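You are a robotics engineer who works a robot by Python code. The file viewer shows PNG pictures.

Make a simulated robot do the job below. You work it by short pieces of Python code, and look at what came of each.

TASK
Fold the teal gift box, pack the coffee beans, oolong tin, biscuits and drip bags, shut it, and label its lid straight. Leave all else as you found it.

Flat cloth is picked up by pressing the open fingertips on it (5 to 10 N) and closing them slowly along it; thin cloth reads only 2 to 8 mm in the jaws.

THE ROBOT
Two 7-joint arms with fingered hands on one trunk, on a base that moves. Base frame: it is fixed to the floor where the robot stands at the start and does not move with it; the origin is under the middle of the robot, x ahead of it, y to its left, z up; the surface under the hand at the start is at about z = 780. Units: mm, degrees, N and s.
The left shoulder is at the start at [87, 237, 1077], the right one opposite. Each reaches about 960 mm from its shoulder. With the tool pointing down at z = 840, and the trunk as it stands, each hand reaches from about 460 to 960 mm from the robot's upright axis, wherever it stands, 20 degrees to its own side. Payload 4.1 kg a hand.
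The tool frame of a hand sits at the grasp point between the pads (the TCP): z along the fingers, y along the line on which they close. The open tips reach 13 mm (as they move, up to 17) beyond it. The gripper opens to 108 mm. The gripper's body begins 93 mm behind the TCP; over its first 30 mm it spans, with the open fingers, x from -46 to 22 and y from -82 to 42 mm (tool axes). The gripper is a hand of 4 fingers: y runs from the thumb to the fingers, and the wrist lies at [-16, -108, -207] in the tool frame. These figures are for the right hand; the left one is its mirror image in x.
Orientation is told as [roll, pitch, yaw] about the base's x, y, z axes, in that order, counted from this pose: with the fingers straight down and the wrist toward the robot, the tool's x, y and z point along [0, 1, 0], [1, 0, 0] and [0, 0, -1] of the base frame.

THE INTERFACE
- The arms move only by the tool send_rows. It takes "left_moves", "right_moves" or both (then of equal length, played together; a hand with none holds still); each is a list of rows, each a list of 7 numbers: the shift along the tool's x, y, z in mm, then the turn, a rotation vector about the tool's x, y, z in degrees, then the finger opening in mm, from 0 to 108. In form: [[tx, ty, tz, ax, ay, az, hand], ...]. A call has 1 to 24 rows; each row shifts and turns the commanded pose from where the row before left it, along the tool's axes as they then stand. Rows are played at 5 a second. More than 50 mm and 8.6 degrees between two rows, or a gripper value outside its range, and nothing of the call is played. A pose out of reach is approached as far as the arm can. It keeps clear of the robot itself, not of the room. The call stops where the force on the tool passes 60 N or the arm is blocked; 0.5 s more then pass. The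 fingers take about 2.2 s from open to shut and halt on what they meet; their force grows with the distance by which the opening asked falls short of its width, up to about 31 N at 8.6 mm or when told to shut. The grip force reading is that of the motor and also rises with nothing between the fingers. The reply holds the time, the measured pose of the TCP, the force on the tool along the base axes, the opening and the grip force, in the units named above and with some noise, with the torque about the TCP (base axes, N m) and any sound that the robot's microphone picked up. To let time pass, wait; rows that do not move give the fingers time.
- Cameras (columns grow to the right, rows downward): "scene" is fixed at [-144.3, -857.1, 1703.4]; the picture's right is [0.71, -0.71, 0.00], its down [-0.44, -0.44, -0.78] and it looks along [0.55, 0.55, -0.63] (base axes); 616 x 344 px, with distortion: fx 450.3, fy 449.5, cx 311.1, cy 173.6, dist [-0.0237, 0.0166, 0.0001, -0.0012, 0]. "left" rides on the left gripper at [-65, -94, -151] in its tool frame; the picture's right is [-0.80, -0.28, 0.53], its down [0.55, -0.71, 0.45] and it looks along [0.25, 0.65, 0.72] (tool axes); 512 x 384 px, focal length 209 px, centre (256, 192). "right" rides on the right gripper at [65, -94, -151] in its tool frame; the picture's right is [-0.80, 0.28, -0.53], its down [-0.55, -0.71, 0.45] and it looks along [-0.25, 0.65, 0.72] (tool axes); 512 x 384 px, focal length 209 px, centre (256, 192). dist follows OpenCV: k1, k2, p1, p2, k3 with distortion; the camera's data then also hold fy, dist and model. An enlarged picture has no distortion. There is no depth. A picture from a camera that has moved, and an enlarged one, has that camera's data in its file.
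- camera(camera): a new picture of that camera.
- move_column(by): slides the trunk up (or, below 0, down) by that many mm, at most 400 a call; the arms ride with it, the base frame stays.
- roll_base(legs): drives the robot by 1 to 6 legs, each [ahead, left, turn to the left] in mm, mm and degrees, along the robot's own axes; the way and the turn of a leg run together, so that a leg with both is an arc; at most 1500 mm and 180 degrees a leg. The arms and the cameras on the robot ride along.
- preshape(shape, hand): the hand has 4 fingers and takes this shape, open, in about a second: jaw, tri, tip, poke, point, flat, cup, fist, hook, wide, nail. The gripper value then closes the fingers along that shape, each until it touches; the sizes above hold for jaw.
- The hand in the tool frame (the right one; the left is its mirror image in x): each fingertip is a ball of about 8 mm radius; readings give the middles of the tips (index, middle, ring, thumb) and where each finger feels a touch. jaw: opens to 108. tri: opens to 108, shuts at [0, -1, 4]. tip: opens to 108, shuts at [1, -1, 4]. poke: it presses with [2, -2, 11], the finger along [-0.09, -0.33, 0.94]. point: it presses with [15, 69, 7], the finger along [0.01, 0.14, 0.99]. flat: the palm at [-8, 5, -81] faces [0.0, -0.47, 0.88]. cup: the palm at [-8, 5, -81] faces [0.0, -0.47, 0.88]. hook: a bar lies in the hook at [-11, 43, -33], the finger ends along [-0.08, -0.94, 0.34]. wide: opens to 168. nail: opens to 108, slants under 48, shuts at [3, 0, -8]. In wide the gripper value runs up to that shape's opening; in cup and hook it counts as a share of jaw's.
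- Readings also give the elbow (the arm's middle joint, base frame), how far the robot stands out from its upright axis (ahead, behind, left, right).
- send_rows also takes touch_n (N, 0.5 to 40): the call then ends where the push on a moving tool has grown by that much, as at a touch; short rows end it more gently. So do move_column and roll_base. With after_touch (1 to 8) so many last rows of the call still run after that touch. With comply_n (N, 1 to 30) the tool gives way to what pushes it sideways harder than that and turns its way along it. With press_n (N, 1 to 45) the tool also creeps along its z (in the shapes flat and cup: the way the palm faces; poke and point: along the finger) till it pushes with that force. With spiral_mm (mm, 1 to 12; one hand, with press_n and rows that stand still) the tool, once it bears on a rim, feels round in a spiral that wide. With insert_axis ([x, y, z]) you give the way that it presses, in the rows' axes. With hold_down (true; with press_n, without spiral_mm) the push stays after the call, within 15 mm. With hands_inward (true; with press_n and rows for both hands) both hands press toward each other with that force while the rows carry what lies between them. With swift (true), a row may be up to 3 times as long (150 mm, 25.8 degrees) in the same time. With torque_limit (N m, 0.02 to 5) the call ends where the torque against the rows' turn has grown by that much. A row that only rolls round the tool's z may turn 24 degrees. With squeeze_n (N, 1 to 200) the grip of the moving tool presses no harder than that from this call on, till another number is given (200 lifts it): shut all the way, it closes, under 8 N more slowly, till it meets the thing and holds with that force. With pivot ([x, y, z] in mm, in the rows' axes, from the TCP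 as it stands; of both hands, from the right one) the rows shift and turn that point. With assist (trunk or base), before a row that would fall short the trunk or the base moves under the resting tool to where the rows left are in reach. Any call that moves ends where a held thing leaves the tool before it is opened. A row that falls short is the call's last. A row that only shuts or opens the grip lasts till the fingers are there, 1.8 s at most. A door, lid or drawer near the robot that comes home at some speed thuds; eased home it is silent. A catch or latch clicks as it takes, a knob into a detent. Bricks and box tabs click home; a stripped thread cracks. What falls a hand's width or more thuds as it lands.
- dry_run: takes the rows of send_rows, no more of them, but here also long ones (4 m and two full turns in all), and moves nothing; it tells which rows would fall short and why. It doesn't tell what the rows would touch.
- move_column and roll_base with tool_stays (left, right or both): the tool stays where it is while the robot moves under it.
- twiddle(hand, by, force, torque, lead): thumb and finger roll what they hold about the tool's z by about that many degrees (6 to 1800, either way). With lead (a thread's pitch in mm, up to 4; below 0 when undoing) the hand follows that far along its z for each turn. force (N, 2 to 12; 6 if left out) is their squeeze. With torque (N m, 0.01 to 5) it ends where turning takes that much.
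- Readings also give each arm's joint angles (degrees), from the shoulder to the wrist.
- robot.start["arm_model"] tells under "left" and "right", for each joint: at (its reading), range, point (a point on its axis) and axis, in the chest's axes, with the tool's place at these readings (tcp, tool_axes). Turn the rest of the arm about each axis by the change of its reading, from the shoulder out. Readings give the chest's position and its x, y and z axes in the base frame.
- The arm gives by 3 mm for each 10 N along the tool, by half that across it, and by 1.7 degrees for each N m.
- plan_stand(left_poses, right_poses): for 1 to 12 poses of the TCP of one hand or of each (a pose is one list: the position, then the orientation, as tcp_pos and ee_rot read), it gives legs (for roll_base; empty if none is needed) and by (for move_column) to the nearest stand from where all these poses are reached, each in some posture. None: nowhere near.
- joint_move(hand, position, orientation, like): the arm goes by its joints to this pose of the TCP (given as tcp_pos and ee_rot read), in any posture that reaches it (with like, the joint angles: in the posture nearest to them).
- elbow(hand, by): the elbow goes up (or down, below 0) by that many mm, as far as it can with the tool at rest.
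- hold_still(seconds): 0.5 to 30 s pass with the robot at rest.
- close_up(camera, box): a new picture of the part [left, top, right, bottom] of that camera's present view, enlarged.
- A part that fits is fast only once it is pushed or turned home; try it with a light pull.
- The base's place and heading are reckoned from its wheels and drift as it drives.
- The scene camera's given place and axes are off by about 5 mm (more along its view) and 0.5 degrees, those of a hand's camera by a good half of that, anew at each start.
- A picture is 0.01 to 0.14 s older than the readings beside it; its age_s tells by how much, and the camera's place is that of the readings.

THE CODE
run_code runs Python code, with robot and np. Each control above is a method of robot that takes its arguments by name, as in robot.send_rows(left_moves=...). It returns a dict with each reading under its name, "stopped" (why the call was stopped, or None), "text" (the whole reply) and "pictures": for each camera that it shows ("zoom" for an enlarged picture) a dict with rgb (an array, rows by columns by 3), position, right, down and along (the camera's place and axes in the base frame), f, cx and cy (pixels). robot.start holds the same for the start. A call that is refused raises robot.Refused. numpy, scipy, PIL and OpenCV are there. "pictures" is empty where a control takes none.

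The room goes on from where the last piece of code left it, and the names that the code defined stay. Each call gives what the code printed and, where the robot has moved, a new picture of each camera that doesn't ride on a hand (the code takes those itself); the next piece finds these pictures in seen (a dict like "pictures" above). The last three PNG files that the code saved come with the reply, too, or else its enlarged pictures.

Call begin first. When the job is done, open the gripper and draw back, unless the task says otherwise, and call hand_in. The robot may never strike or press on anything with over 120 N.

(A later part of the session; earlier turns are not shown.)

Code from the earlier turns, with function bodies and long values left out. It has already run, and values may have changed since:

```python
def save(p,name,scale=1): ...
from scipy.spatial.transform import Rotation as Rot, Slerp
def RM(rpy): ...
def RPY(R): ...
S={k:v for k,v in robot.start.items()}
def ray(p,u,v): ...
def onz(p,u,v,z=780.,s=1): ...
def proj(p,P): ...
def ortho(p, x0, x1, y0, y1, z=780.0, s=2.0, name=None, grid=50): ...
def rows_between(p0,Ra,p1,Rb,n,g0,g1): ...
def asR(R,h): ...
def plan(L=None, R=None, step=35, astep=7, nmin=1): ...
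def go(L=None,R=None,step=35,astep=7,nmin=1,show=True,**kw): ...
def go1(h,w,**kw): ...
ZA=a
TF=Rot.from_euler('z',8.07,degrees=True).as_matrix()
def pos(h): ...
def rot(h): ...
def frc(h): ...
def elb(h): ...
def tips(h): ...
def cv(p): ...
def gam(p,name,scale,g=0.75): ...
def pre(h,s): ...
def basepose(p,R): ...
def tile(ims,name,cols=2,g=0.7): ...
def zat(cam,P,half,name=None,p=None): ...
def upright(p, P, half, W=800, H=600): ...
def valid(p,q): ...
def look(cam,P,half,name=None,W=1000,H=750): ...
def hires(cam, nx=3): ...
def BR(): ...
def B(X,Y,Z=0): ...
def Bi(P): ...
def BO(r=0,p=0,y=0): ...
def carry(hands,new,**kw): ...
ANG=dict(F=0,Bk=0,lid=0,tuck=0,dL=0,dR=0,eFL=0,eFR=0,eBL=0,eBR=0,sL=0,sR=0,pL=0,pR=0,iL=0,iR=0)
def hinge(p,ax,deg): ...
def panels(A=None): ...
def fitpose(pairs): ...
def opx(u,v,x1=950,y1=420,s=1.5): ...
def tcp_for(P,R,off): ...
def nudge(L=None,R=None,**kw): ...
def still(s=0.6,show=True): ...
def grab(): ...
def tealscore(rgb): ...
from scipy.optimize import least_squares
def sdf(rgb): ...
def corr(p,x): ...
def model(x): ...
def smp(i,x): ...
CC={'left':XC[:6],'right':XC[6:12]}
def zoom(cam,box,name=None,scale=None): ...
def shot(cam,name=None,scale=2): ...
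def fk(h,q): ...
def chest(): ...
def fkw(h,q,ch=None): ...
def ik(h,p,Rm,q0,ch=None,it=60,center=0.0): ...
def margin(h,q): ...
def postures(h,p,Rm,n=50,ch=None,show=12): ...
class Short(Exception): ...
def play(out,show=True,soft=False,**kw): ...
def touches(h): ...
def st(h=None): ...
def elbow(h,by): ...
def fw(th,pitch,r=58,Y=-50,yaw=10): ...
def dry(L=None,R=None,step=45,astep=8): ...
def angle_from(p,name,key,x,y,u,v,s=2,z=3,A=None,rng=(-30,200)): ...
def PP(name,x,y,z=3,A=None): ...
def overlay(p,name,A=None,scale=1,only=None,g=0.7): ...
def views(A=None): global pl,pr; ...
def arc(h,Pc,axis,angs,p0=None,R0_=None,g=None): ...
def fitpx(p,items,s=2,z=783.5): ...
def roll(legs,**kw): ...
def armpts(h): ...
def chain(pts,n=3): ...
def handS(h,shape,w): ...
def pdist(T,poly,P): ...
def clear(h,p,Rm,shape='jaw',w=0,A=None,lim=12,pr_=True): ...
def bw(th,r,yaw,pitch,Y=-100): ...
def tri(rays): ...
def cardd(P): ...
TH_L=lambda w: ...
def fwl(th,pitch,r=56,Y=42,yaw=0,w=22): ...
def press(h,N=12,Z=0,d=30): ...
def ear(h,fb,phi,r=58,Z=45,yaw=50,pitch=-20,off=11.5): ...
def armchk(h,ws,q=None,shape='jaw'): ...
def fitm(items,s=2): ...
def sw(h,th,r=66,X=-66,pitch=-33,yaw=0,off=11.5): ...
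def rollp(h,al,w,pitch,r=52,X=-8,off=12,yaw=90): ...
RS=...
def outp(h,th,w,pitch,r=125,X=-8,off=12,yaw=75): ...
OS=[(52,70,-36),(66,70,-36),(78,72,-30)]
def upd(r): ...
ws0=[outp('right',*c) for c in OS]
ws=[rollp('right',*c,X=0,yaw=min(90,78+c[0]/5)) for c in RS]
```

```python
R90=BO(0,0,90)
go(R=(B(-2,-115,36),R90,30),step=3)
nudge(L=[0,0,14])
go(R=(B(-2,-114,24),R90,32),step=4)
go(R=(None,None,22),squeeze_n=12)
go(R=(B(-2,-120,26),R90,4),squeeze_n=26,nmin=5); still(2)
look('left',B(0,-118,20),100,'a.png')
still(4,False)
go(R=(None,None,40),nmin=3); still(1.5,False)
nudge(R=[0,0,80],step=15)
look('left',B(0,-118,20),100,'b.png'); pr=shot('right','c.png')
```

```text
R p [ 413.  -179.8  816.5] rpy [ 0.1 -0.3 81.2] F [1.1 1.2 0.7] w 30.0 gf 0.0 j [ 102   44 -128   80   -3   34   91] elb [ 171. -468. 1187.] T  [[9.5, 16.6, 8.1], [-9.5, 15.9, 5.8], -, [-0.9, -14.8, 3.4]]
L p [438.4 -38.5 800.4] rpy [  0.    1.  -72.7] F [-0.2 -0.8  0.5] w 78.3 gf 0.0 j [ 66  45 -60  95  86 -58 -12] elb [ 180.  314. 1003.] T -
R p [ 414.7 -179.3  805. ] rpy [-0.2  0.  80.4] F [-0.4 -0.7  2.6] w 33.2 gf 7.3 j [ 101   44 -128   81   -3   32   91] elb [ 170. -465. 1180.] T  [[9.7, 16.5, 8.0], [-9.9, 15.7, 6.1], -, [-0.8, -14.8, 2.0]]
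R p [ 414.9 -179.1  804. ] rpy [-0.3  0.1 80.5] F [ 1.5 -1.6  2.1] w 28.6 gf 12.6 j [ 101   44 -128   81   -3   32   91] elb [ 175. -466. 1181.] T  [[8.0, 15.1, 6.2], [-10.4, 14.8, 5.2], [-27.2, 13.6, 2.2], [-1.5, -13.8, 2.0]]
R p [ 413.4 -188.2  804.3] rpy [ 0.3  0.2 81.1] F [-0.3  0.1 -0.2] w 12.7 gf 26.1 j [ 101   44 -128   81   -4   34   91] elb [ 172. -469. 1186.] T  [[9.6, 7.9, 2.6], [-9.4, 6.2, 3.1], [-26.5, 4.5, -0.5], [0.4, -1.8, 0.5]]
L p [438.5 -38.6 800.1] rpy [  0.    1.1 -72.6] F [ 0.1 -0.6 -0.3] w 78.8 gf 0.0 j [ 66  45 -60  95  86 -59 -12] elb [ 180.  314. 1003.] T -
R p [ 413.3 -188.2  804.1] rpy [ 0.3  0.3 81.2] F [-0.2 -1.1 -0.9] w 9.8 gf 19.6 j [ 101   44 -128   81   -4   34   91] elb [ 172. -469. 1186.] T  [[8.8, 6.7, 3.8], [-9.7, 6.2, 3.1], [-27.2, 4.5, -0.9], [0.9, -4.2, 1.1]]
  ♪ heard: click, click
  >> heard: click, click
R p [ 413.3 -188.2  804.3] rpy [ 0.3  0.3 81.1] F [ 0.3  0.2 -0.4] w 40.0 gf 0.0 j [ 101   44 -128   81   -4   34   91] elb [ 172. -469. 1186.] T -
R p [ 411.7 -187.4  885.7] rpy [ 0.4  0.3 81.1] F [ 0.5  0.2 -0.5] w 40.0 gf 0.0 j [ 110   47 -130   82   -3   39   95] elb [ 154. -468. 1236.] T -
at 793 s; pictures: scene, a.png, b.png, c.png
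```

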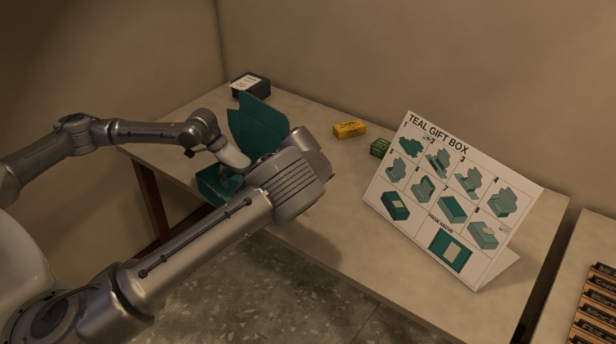

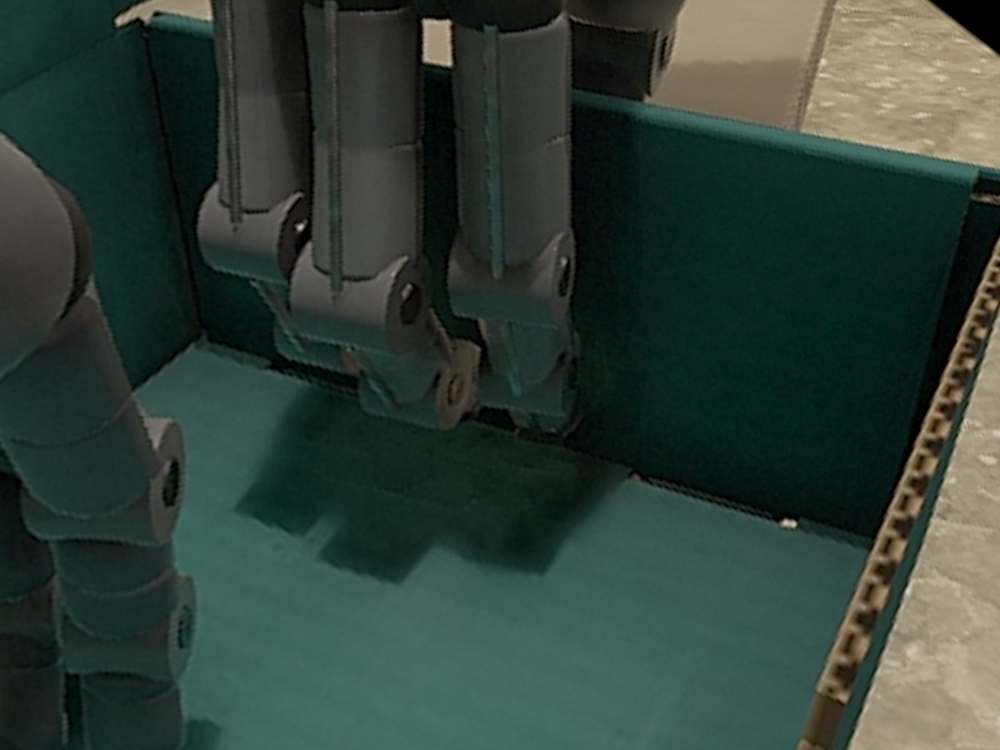

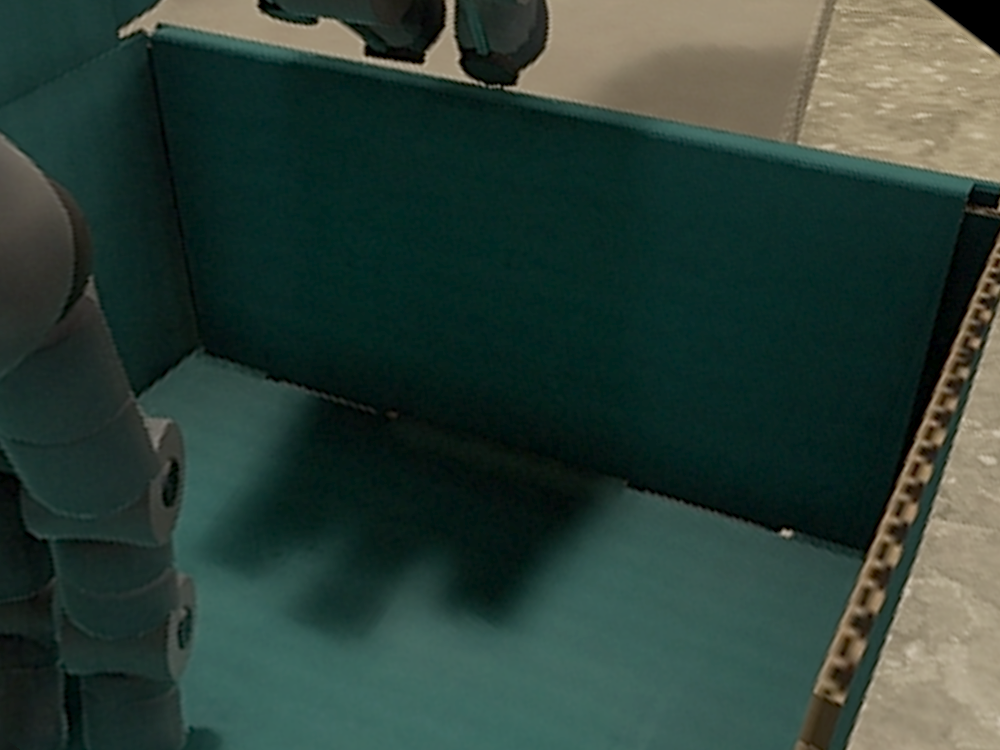

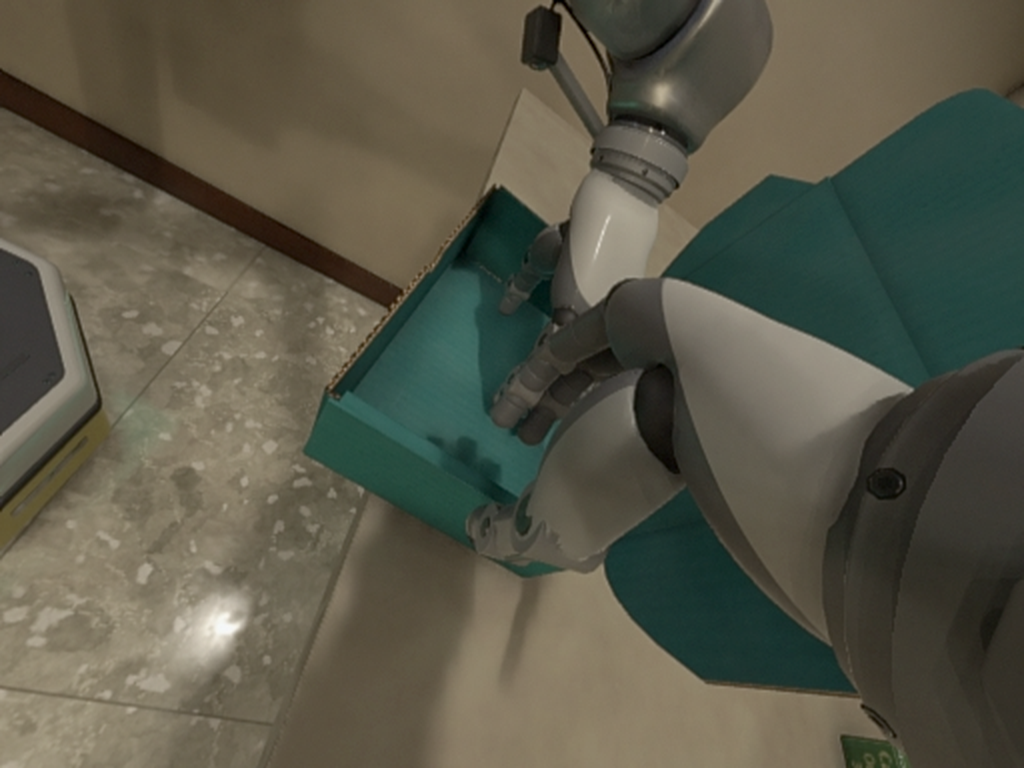

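```python
ANG.update(sR=90,pR=90,iR=90,F=90,eFR=90)
nudge(L=[0,0,105],step=20)
go(L=(B(-8,123,125),BO(0,0,-85),40),R=(B(-8,-123,125),BO(0,0,85),40))
elbow('right',-80)
views()
```

```text
L p [438.8 -38.7 905.4] rpy [  0.    1.1 -72.6] F [ 0.6 -0.9  0.2] w 78.8 gf 0.0 j [ 74  48 -55  96  92 -67 -10] elb [ 189.  312. 1057.] T -
L p [445.1  56.4 904.7] rpy [  0.1  -0.2 -94. ] F [-0.2 -0.6 -0.7] w 49.4 gf 0.1 j [ 71  51 -48  84 110 -80 -46] elb [ 176.  340. 1055.] T -
R p [ 408.  -187.8  905.5] rpy [-0.2 -0.3 76.1] F [-0.4 -0.7  0. ] w 40.0 gf 0.0 j [ 113   49 -131   86   -3   35  100] elb [ 139. -475. 1254.] T -
R p [ 408.2 -187.9  906.3] rpy [-0.2 -0.3 76.1] F [-0.1  0.   0. ] w 39.8 gf 0.1 j [  96   53 -101   79  -39   46  124] elb [ 146. -518. 1176.] T -
at 797 s; pictures: scene, a.png, b.png
```

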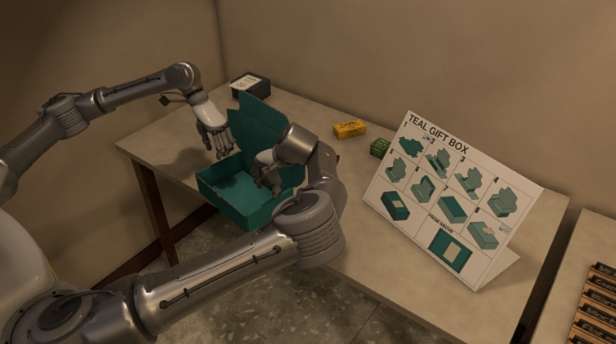

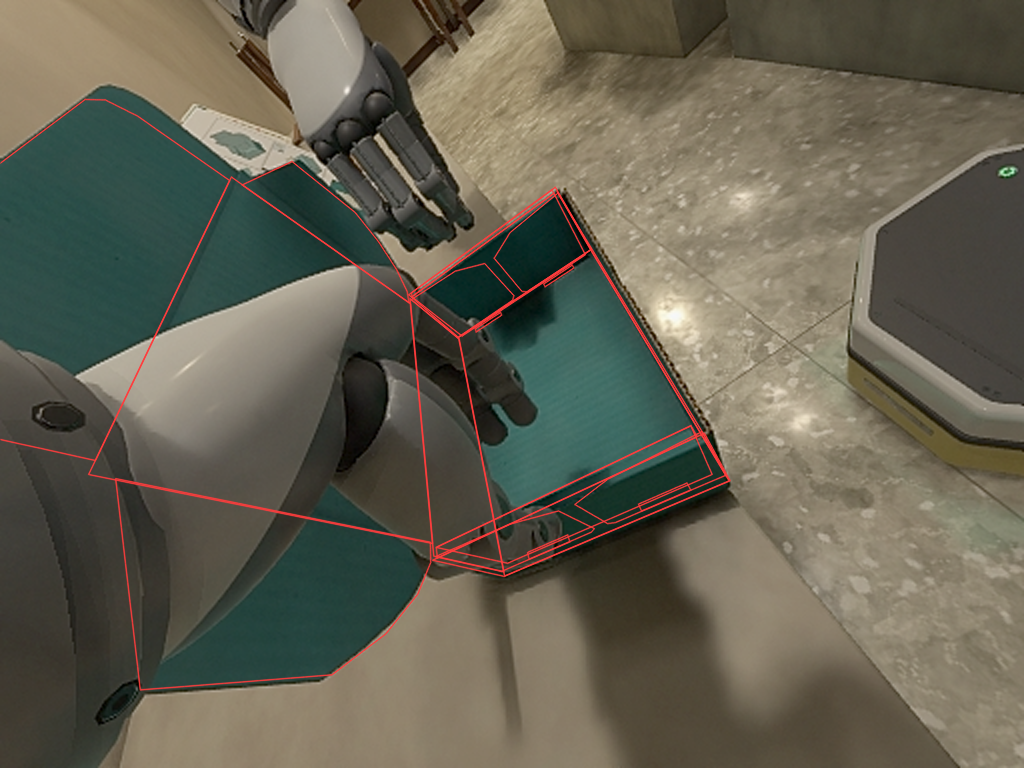

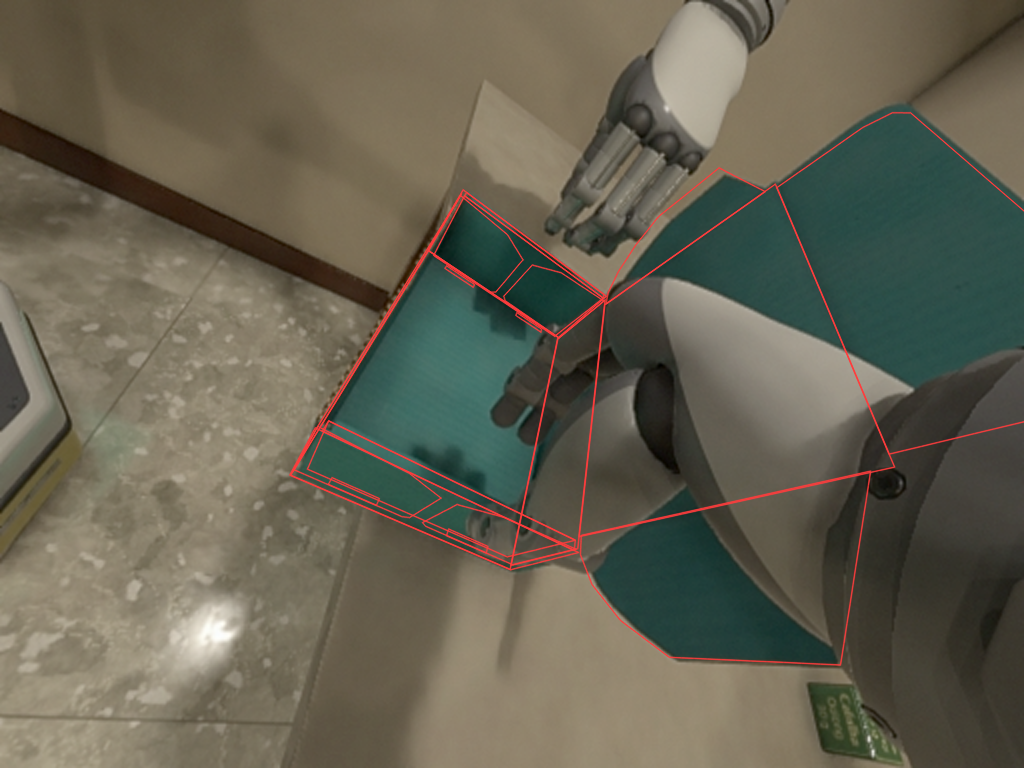

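```python
go(L=(B(-8,124,52),BO(0,0,-90),36),R=(B(-8,-124,52),BO(0,0,90),36),step=12,touch_n=4)
go(L=(None,None,0),R=(None,None,0),squeeze_n=8); still(0.6,False)
carry(['left','right'],dict(x=505,y=-10,a=0),step=8,astep=1.5)
go(L=(None,None,36),R=(None,None,36),nmin=3); still(0.5,False)
nudge(L=[0,0,80],R=[0,0,80],step=15)
go(L=([420,230,980],[0,0,-50],60),R=([420,-240,980],[0,0,50],60))
views()
```

```text
L p [445.9  54.  831.7] rpy [  0.1  -0.1 -99.2] F [ 0.  -0.5 -0.6] w 36.9 gf 0.1 j [ 67  48 -50  81 108 -79 -55] elb [ 174.  329. 1019.] T -
R p [ 406.1 -189.6  831.1] rpy [ 0.3  0.3 80.9] F [-0.6 -0.3  0.3] w 37.3 gf 0.1 j [  89   50 -100   76  -39   44  116] elb [ 159. -513. 1129.] T -
L p [446.   54.3 831.7] rpy [  0.1  -0.1 -99.2] F [ 0.2 -0.2 -0.1] w 7.0 gf 8.3 j [ 67  48 -50  81 108 -79 -55] elb [ 174.  329. 1019.] T  [[-8.5, 3.5, 4.5], [10.1, 4.4, 3.7], [27.4, 4.9, -0.3], [-1.1, -5.9, 2.9]]
R p [ 406.1 -189.7  831. ] rpy [ 0.3  0.3 80.9] F [ 0.2  0.5 -0.3] w 7.8 gf 8.1 j [  89   50 -100   76  -39   44  116] elb [ 159. -513. 1129.] T  [[7.8, 7.9, 4.2], [-9.4, 8.3, 2.8], [-27.2, 6.7, 1.2], [0.5, -2.3, 3.0]]
L p [498.  114.7 831.3] rpy [  0.   -0.2 -90.2] F [-0.3  0.3  1.4] w 7.0 gf 8.1 j [ 68  47 -49  67 107 -80 -59] elb [ 181.  321. 1025.] T  [[-9.1, 3.3, 4.1], [10.1, 4.3, 3.6], [28.2, 4.5, 0.3], [-0.6, -5.1, 3.3]]
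R p [ 496.9 -134.5  831.7] rpy [ 0.5  0.1 90.3] F [0.6 0.  0.2] w 7.5 gf 7.2 j [ 88  28 -99  37 -30  66  98] elb [ 207. -384. 1077.] T  [[8.1, 7.0, 4.4], [-9.5, 8.3, 4.6], [-26.4, 6.7, -0.4], [1.4, -2.7, 3.2]]
L p [498.  114.4 831. ] rpy [  0.   -0.2 -90.1] F [-0.2  0.4 -0.8] w 34.3 gf 0.0 j [ 68  47 -49  67 107 -80 -59] elb [ 181.  321. 1025.] T -
R p [ 497.1 -134.6  831.9] rpy [ 0.5  0.1 90.2] F [ 0.4 -0.3  0.2] w 34.3 gf 0.0 j [ 88  28 -99  37 -30  66  98] elb [ 208. -384. 1078.] T -
L p [496.6 112.7 910.3] rpy [  0.   -0.2 -90.1] F [-0.2  0.3  0.8] w 34.8 gf 0.1 j [ 75  49 -48  67 110 -85 -55] elb [ 184.  323. 1067.] T -
R p [ 496.4 -134.3  911.8] rpy [ 0.4  0.1 90.2] F [ 0.5  0.2 -0.4] w 34.9 gf 0.0 j [ 94  30 -98  38 -30  70 102] elb [ 207. -385. 1121.] T -
L p [419.1 230.9 984. ] rpy [  0.3   0.1 -50. ] F [0.2 0.9 0.2] w 59.0 gf 0.1 j [ 67  79 -48 102 103 -66  -9] elb [  52.  462. 1121.] T -
R p [ 418.7 -240.2  980.2] rpy [-0.2 -0.2 50. ] F [ 0.1 -0.8 -0.3] w 58.0 gf 0.0 j [ 108   61 -110   85  -47   39  155] elb [ 105. -543. 1248.] T -
at 815 s; pictures: scene, a.png, b.png
```

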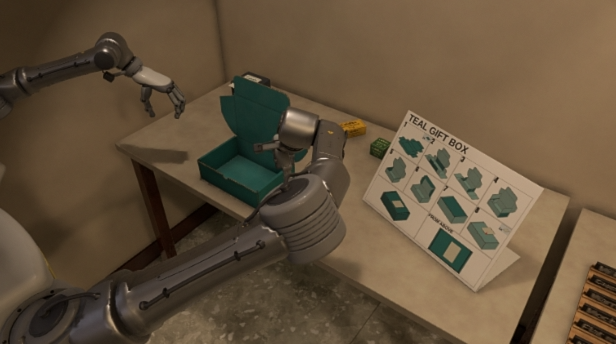

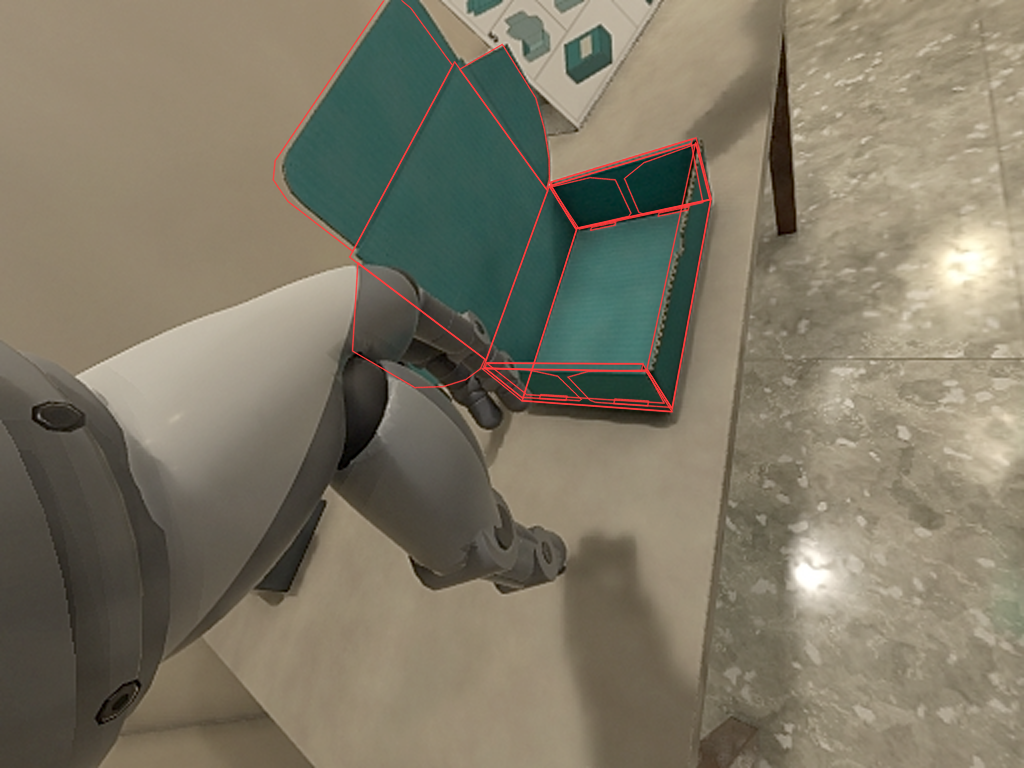

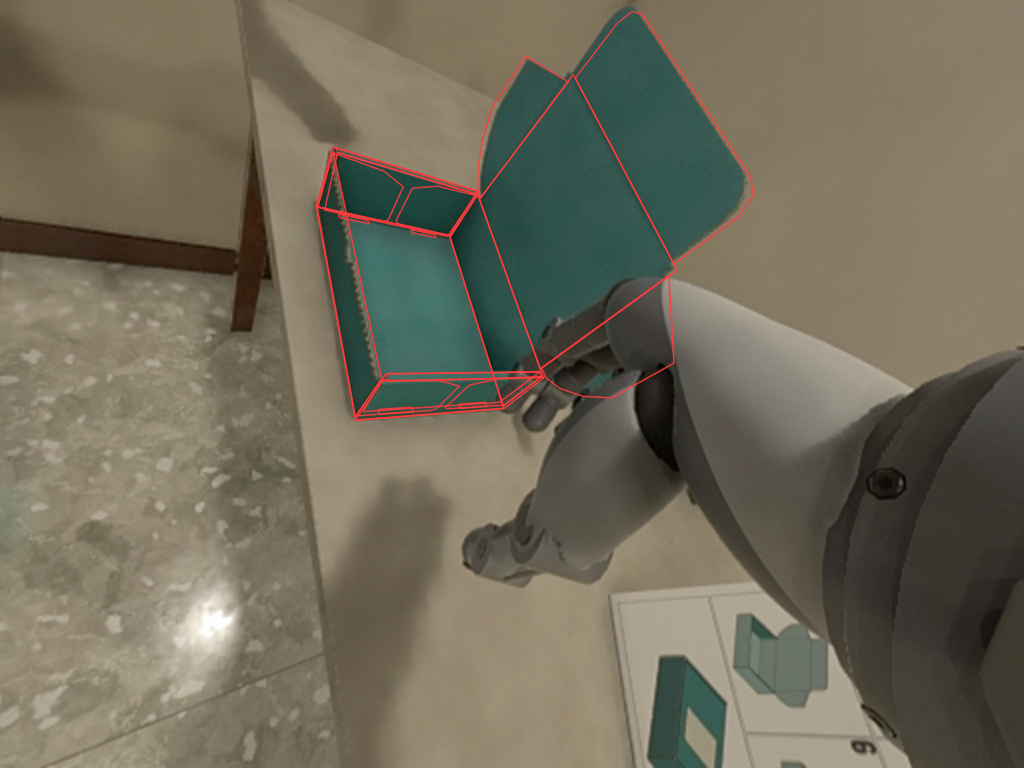

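```python
def fitbox(obs,x0):
    # obs: (picture, scale, (sx,sy,top), u, v); x: cx,cy,yaw,L,W,H
    def cor(x,c):
        a=np.radians(x[2]); return np.array([x[0]+c[0]*x[3]/2*np.cos(a)-c[1]*x[4]/2*np.sin(a),x[1]+c[0]*x[3]/2*np.sin(a)+c[1]*x[4]/2*np.cos(a),780.5+c[2]*x[5]])
    def res(x): return np.concatenate([(proj(p,cor(x,c))[0]-[(u+.5)/s-.5,(v+.5)/s-.5])*np.linalg.norm(cor(x,c)-p['position'])/p['f'] for p,s,c,u,v in obs])
    r=least_squares(res,x0); print(r.x.round(1),'rms',np.std(r.fun).round(2)); return r.x
Z_=corr(cv(ZA),CC['right'])
G={}
G['beans']=fitbox([(Z_,2,c,u,v) for c,u,v in (((1,1,1),643,210),((1,-1,1),805,243),((-1,-1,1),835,547),((-1,1,1),663,524),((-1,1,0),610,585),((-1,-1,0),782,606),((1,1,0),597,280))],[918,-600,-50,100,55,50])
G['drip']=fitbox([(Z_,2,c,u,v) for c,u,v in (((1,1,1),197,318),((1,-1,1),358,250),((-1,-1,1),521,458),((-1,1,1),372,540),((1,1,0),163,392),((-1,1,0),330,603),((-1,-1,0),478,522))],[938,-490,-20,80,55,40])
def jm(h,p,Rm,like):
    bp=basepose(p,Rm); r=upd(robot.joint_move(hand=h,position=bp[:3],orientation=bp[3:],like=list(map(float,like)))); st(h)
go(R=([380,-280,1080],[0,0,50],60))
j=np.array(S['right_joint angles']); like=j.copy(); like[4]+=180; like[5]*=-1; like[6]-=180
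q,e,_=ik('right',pos('right'),rot('right'),[85,70,-60,100,100,-60,0]); print(q,e)
jm('right',pos('right'),rot('right'),q)
```

```text
[ 913.3 -607.1  -23.2  112.5   56.1   42. ] rms 0.3
[ 934.9 -492.5   13.9   77.4   53.5   41.1] rms 0.18
R p [ 380.8 -280.3 1080.2] rpy [ 0.3 -0.1 50. ] F [ 0.7  0.5 -0.7] w 58.0 gf 0.1 j [ 116   70 -107   87  -45   51  154] elb [  48. -572. 1282.] T -
[ 90.77  68.06 -60.22 106.09 103.45 -67.32   9.54] 8.409238143145835e-07
R p [ 381.4 -280.8 1080.2] rpy [ 0.4 -0.1 50. ] F [-0.1 -0.4 -0.8] w 58.3 gf 0.0 j [ 90  68 -58 107 103 -69  10] elb [  80. -596. 1186.] T -
at 821 s; pictures: scene
```

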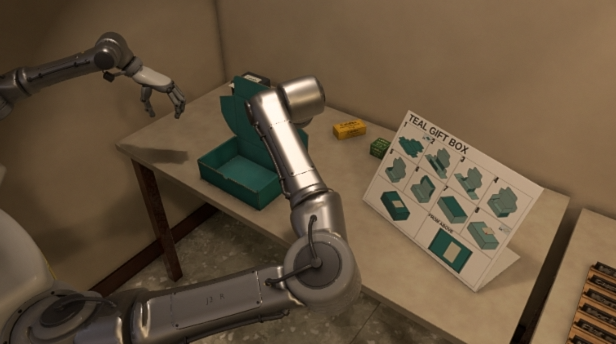

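```python
def mkch(x,y,hd,z): return (np.array([x+5,y,z],float),Rot.from_euler('z',hd,degrees=True).as_matrix())
def armclr(h,q,ch=None):
    p,Rm,pts,_=fkw(h,q,ch)
    arm=np.array(chain([np.r_[pts[i],r] for i,r in ((2,65),(3,72),(4,55),(5,55),(6,48))],6))
    sp=np.vstack(list(handS(h,'jaw',70).values())); sp=np.c_[p+sp[:,:3]@Rm.T,sp[:,3]]; al=np.vstack([arm,sp])
    return (cardd(al[:,:3])-al[:,3]).min(),1040-(al[:,0]+al[:,3]).max(),pts[3]
gb=(np.array([913,-607,812.]),RM([0,0,67])); gd=(np.array([935,-492,812.]),RM([0,0,104]))
res_=[]
for x in (120,200):
  for y in (-300,-480):
    for hd in (0,20):
      for z in (1200,1330):
        ch=mkch(x,y,hd,z); best=None
        for q0 in ([100,50,-90,70,110,-50,-20],[80,40,-60,60,100,-70,-20],[110,40,-120,70,60,-20,20]):
            q,e,_=ik('right',*gb,q0,ch,it=40)
            if e<2e-3:
                c=armclr('right',q,ch); sc_=min(c[0],margin('right',q)*4)
                if best is None or sc_>best[0]: best=(sc_,c,q)
        print((x,y,hd,z),None if best is None else (round(best[1][0]),round(best[1][1]),best[1][2].round(),best[2].round().astype(int)))
```

```text
(120, -300, 0, 1200) (-10, 72, array([ 569., -651., 1133.]), array([ 71,  35, -74,  26, 128, -63, -76]))
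(120, -300, 0, 1330) None
(120, -300, 20, 1200) (31, 72, array([ 587., -730., 1184.]), array([ 58,  74, -80,  63, 139, -46, -70]))
(120, -300, 20, 1330) (36, 72, array([ 601., -663., 1202.]), array([ 47,  56, -66,  36, 135, -52, -84]))
(120, -480, 0, 1200) (12, 72, array([ 580., -800., 1148.]), array([ 76,  31, -85,  49, 123, -45, -51]))
(120, -480, 0, 1330) None
(120, -480, 20, 1200) (54, 72, array([ 624., -854., 1191.]), array([ 67,  66, -89,  79, 119, -30, -39]))
(120, -480, 20, 1330) (59, 72, array([ 621., -810., 1215.]), array([ 54,  52, -79,  60, 121, -32, -54]))
(200, -300, 0, 1200) (23, 72, array([ 584., -780., 1167.]), array([ 67,  57, -82,  72, 123, -44, -57]))
(200, -300, 0, 1330) (35, 72, array([ 594., -723., 1200.]), array([ 57,  43, -75,  50, 123, -46, -72]))
(200, -300, 20, 1200) (66, 72, array([ 622., -778., 1227.]), array([ 58,  86, -87,  87, 138, -33, -65]))
(200, -300, 20, 1330) (78, 72, array([ 665., -725., 1279.]), array([  57,   70, -123,   68,   30,   32,   46]))
(200, -480, 0, 1200) (51, 72, array([ 634., -885., 1178.]), array([ 76,  45, -93,  82, 108, -30, -28]))
(200, -480, 0, 1330) (60, 72, array([ 628., -840., 1208.]), array([ 64,  34, -88,  63, 111, -29, -44]))
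(200, -480, 20, 1200) (95, 72, array([ 683., -889., 1234.]), array([  73,   74, -105,  101,  100,  -15,  -16]))
(200, -480, 20, 1330) (103, 72, array([ 699., -849., 1270.]), array([  62,   61, -117,   80,   30,   10,   50]))
at 821 s; pictures: none, as the robot has not moved
```

```python
def column(by,**kw):
    r=upd(robot.move_column(by=by,**kw)); print('chest',chest()[0].round(),r['stopped'])
def rpose():
    x,y,hd=S['robot x, y, heading']; P=TF.T@[x,y,0]; return P[0],P[1],hd-8.07
def drive(x,y,hd,**kw):
    x0,y0,h0=rpose(); legs=[]
    a=np.radians(h0); d=np.array([[np.cos(a),np.sin(a)],[-np.sin(a),np.cos(a)]])@[x-x0,y-y0]
    if np.linalg.norm(d)>3: legs.append([float(d[0]),float(d[1]),0.])
    if abs(hd-h0)>0.5: legs.append([0.,0.,float(hd-h0)])
    roll(legs,**kw)
go(L=([380,230,1030],[0,0,-20],60),R=([380,-280,1080],[0,0,40],60))
column(230)
drive(-200,-440,24)
drive(40,-445,24); st()
pr=shot('right','b.png'); pl=shot('left','a.png')
```

```text
L p [ 380.4  230.1 1028.1] rpy [ -0.1  -0.2 -20.2] F [ 1.1  0.  -0.3] w 59.0 gf 0.1 j [ 70  87 -49 118  86 -68  35] elb [  14.  478. 1151.] T -
R p [ 380.3 -279.5 1079.3] rpy [-0.3  0.  40. ] F [ 0.9 -0.5 -0.5] w 58.3 gf 0.1 j [ 91  69 -60 111  96 -68  24] elb [  76. -601. 1189.] T -
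chest [-249.  -88. 1295.] None
robot [-201. -427.] 23.5 [717.0, 289.0, 654.0, 568.0] None
robot [  38. -449.] 23.4 [717.0, 289.0, 654.0, 568.0] None
L p [ 466.1  115.6 1259. ] rpy [-0.1 -0.2  5.8] F [-0.2  0.1  0.5] w 59.0 gf 0.1 j [ 70  87 -49 118  86 -68  35] elb [  24.  181. 1378.] T -
R p [ 687.7 -341.5 1311.6] rpy [-0.1  0.  65.8] F [ 0.  -0.7 -0.7] w 58.3 gf 0.1 j [ 91  69 -60 111  96 -69  24] elb [ 555. -765. 1418.] T -
at 832 s; pictures: scene, b.png, a.png
```

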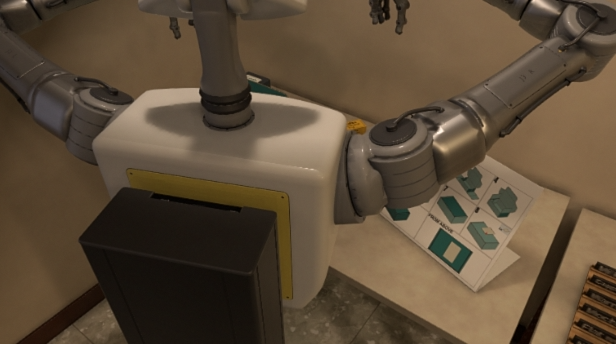

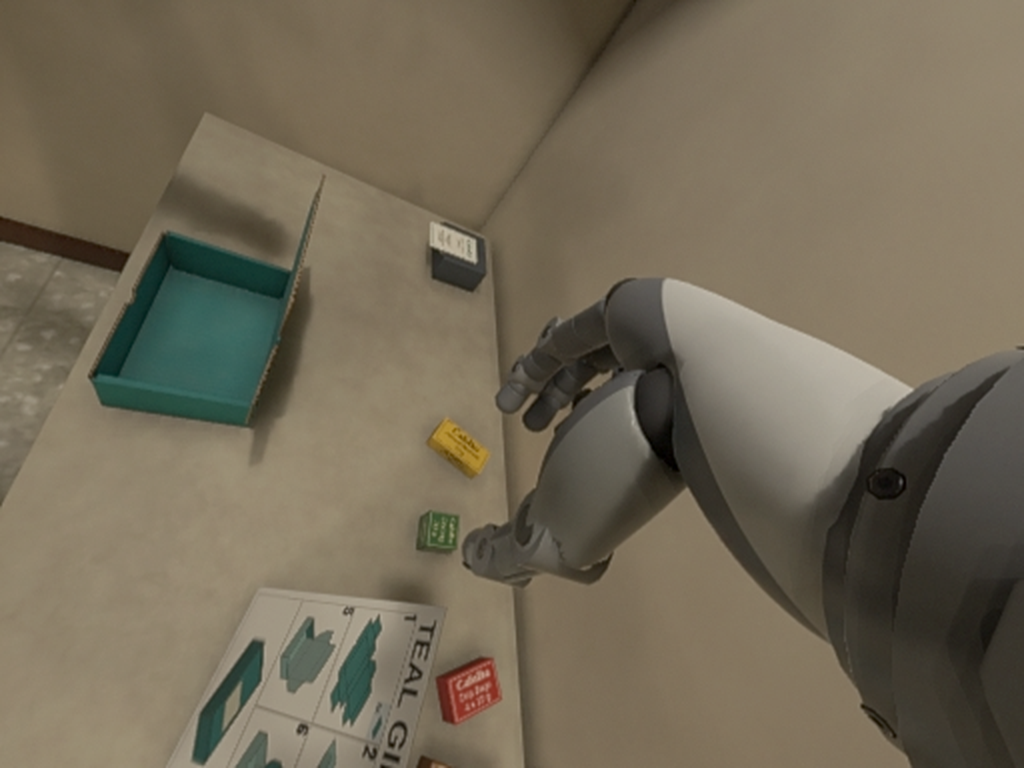

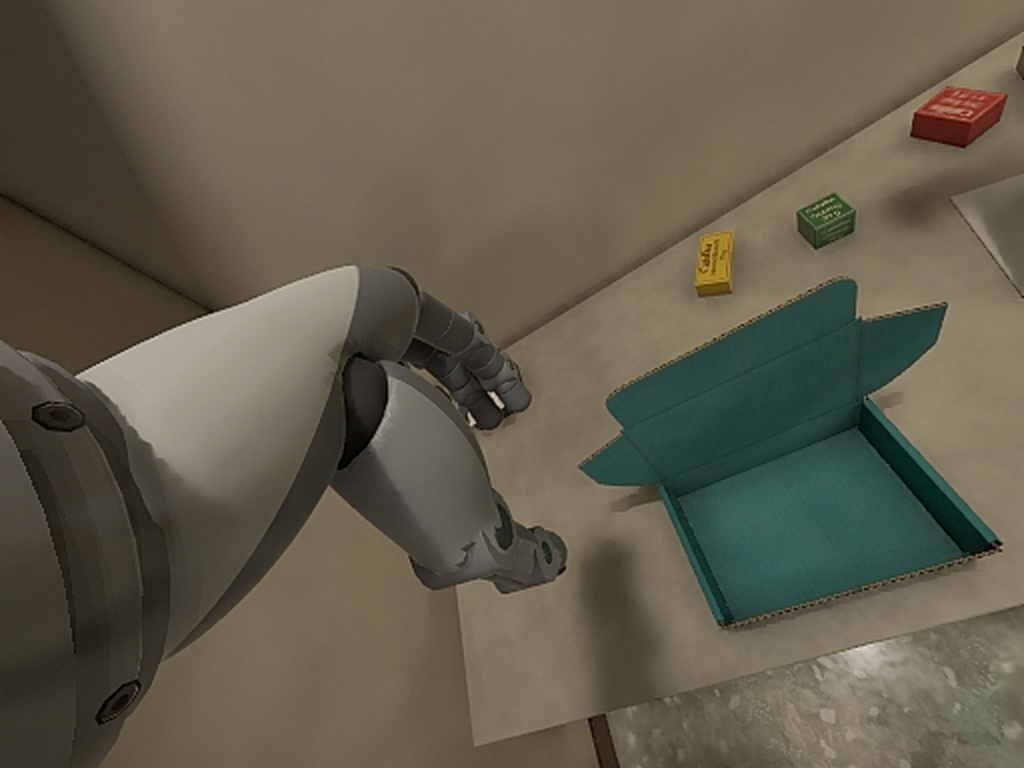

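```python
drive(170,-450,23.4); st()
go(R=([830,-560,1230],[0,15,60],80))
pr=shot('right','b.png'); pl=shot('left'); overlay(pl,'a.png',scale=2)
```

```text
robot [ 166. -451.] 23.8 [717.0, 289.0, 654.0, 568.0] None
L p [ 597.5  114.5 1260. ] rpy [-0.1 -0.2  5.7] F [0.3 0.4 0.1] w 59.0 gf 0.1 j [ 70  87 -49 118  86 -68  35] elb [ 156.  179. 1382.] T -
R p [ 817.5 -343.4 1309. ] rpy [-0.1  0.  65.8] F [ 0.  -0.5  0.1] w 58.3 gf 0.1 j [ 91  69 -60 111  96 -69  24] elb [ 684. -765. 1419.] T -
R p [ 830.7 -559.5 1232.5] rpy [ 0.3 14.9 60.2] F [ 0.1  0.6 -0.5] w 81.2 gf 0.0 j [ 80  90 -61 115 105 -75   9] elb [ 608. -888. 1407.] T -
at 836 s; pictures: scene, b.png, a.png
```

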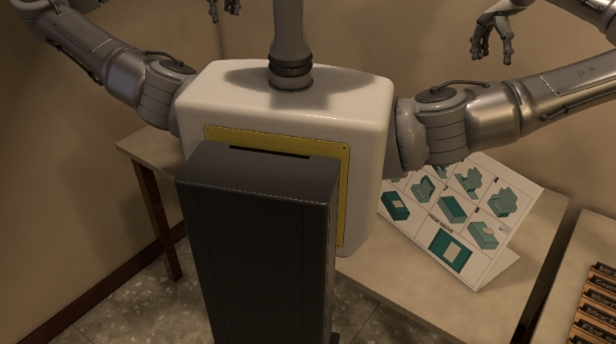

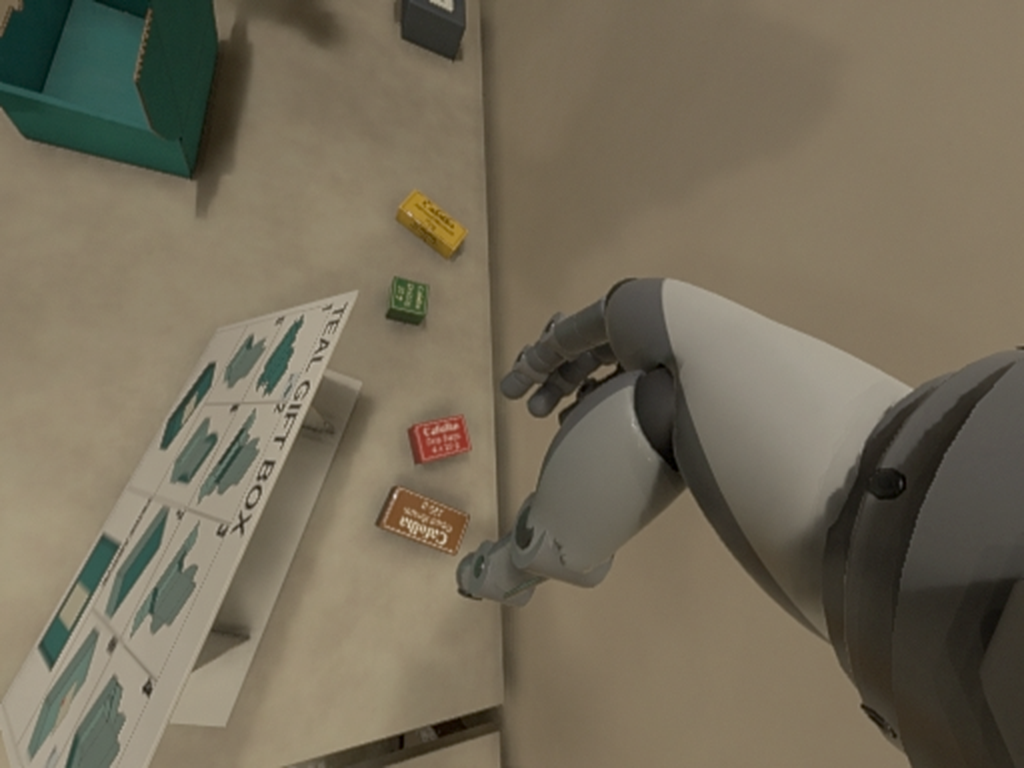

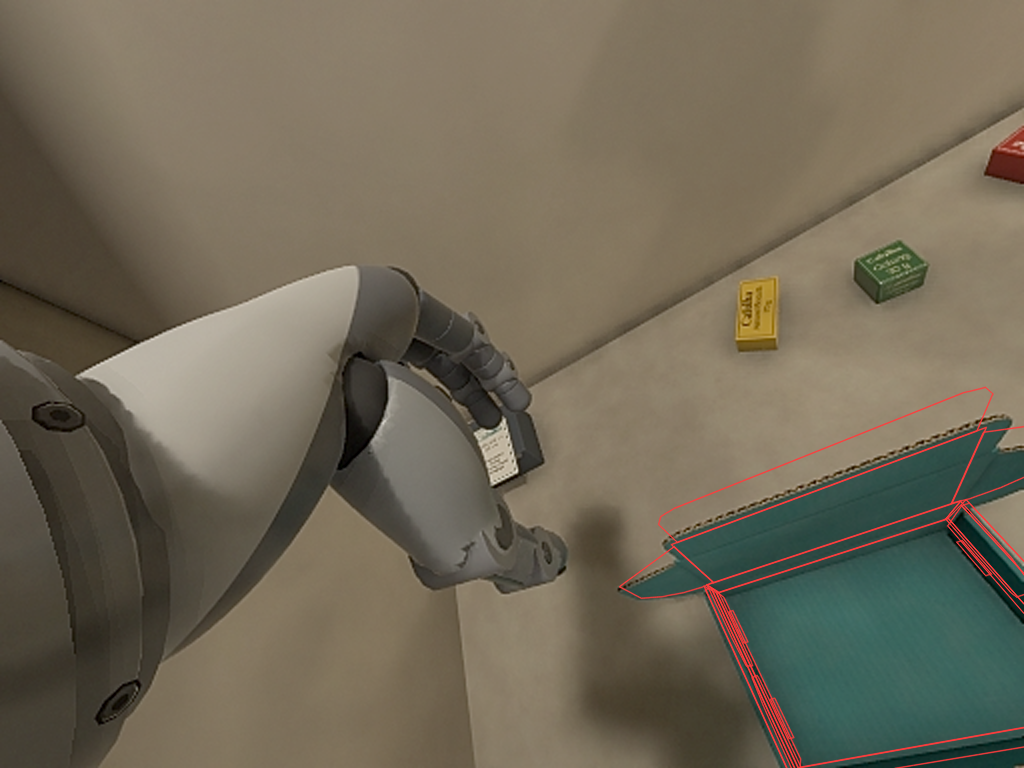

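```python
Z1=zoom('right',[165,200,265,280],'a.png'); Z2=zoom('right',[170,88,265,168],'b.png'); Z3=zoom('left',[358,105,474,185],'c.png')
```

```text
at 836 s; pictures: a.png, b.png, c.png
```

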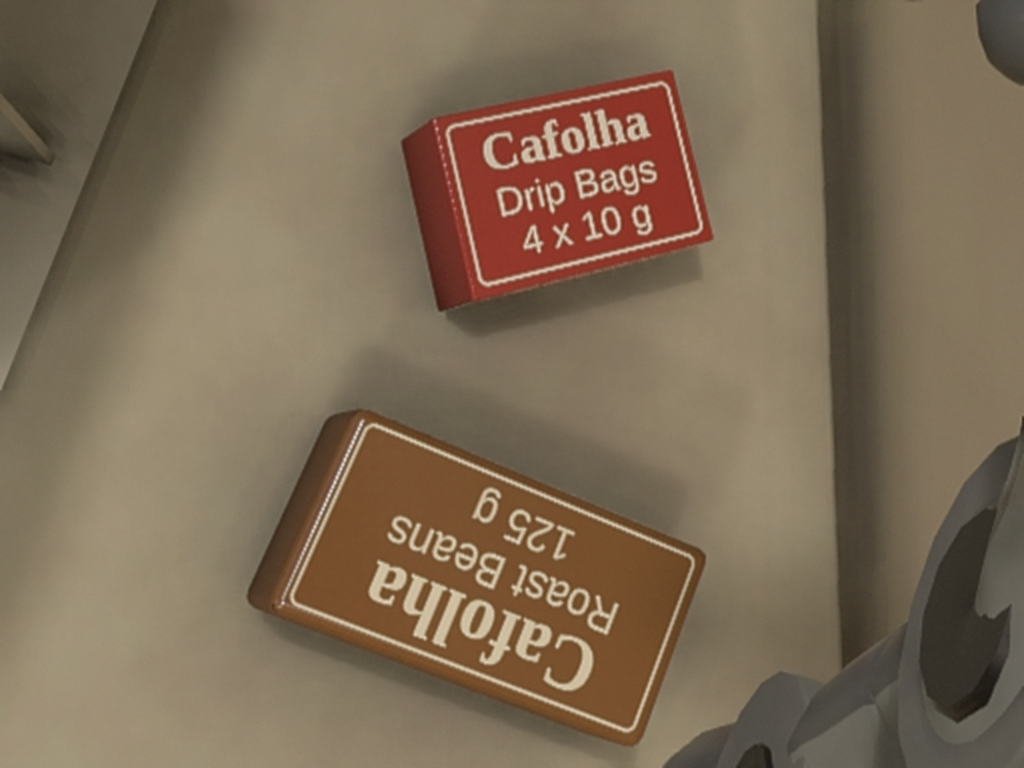

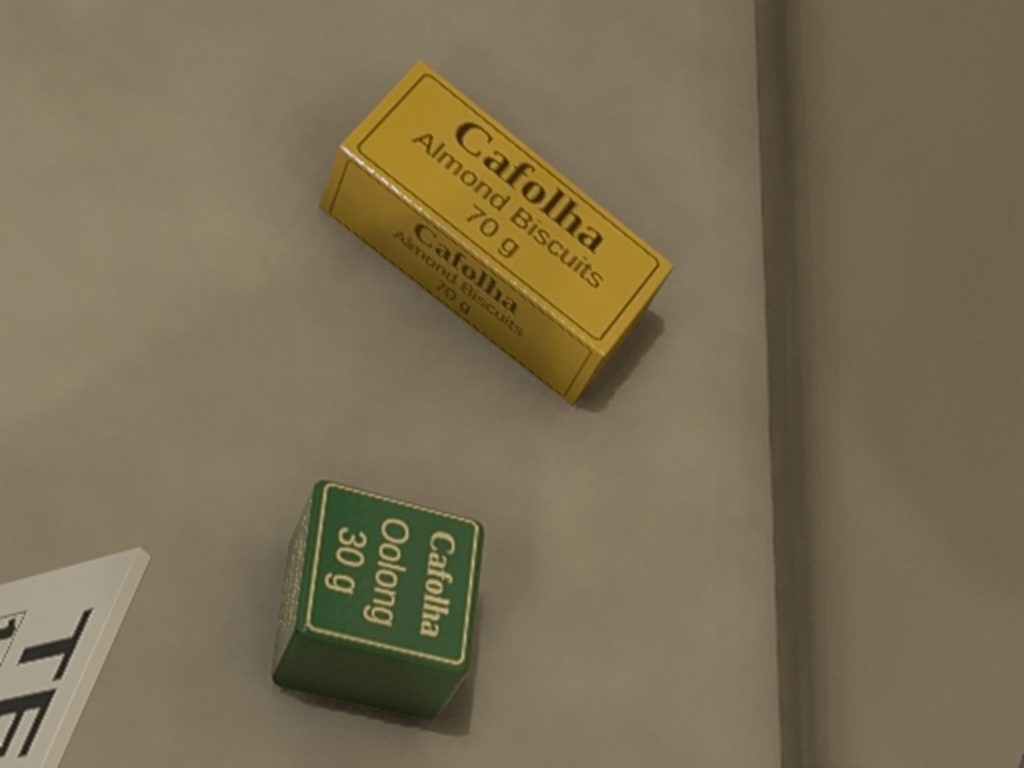

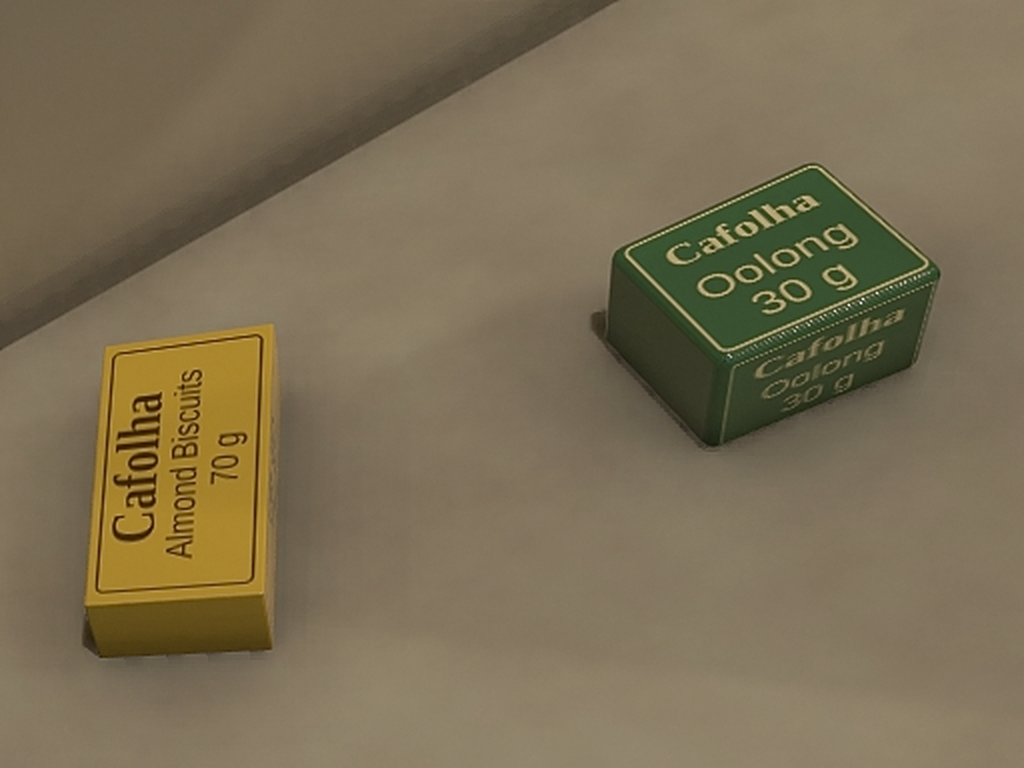

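```python
def ob(p,L): return [(p,2,c,u,v) for c,u,v in L]
G['drip']=fitbox(ob(Z1,(((-1,1,1),436,117),((1,1,1),674,70),((1,-1,1),713,239),((-1,-1,1),476,302),((-1,1,0),402,142),((-1,-1,0),440,310))),G['drip'])
G['beans']=fitbox(ob(Z1,(((-1,1,1),361,407),((1,1,1),709,551),((1,-1,1),637,748),((-1,-1,1),271,613),((-1,1,0),329,415),((-1,-1,0),246,600))),G['beans'])
G['bisc']=fitbox(ob(Z2,(((-1,1,1),420,61),((1,1,1),673,267),((1,-1,1),602,357),((-1,-1,1),340,149),((-1,-1,0),319,207),((1,-1,0),574,405))),[915,-115,-35,105,50,40])
fitbox(ob(Z3,(((-1,1,1),86,604),((1,1,1),106,346),((1,-1,1),274,324),((-1,-1,1),265,594),((-1,-1,0),272,649),((-1,1,0),100,657))),[915,-115,-35,105,50,40])
G['ool']=fitbox(ob(Z2,(((-1,1,1),316,478),((1,1,1),486,522),((1,-1,1),469,674),((-1,-1,1),295,630),((-1,-1,0),272,682),((1,-1,0),434,720))),[880,-277,-8,55,55,50])
fitbox(ob(Z3,(((-1,1,1),723,363),((1,1,1),612,252),((1,-1,1),814,160),((-1,-1,1),943,270),((-1,1,0),711,449),((1,1,0),605,338))),[880,-277,-8,55,55,50])
```

```text
[ 931.9 -490.8   13.7   76.6   54.5   43.4] rms 0.35
[ 908.8 -604.5  -23.2  111.8   56.8   45.5] rms 0.44
[ 919.  -120.6  -31.4  109.5   51.7   33.5] rms 0.19
[ 916.4 -121.5  -31.4  109.4   51.4   35. ] rms 0.11
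[ 878.7 -273.4   -5.3   54.9   54.5   41.5] rms 0.34
[ 877.4 -275.7   -4.5   53.7   54.    42.8] rms 0.21
at 836 s; pictures: none, as the robot has not moved
```

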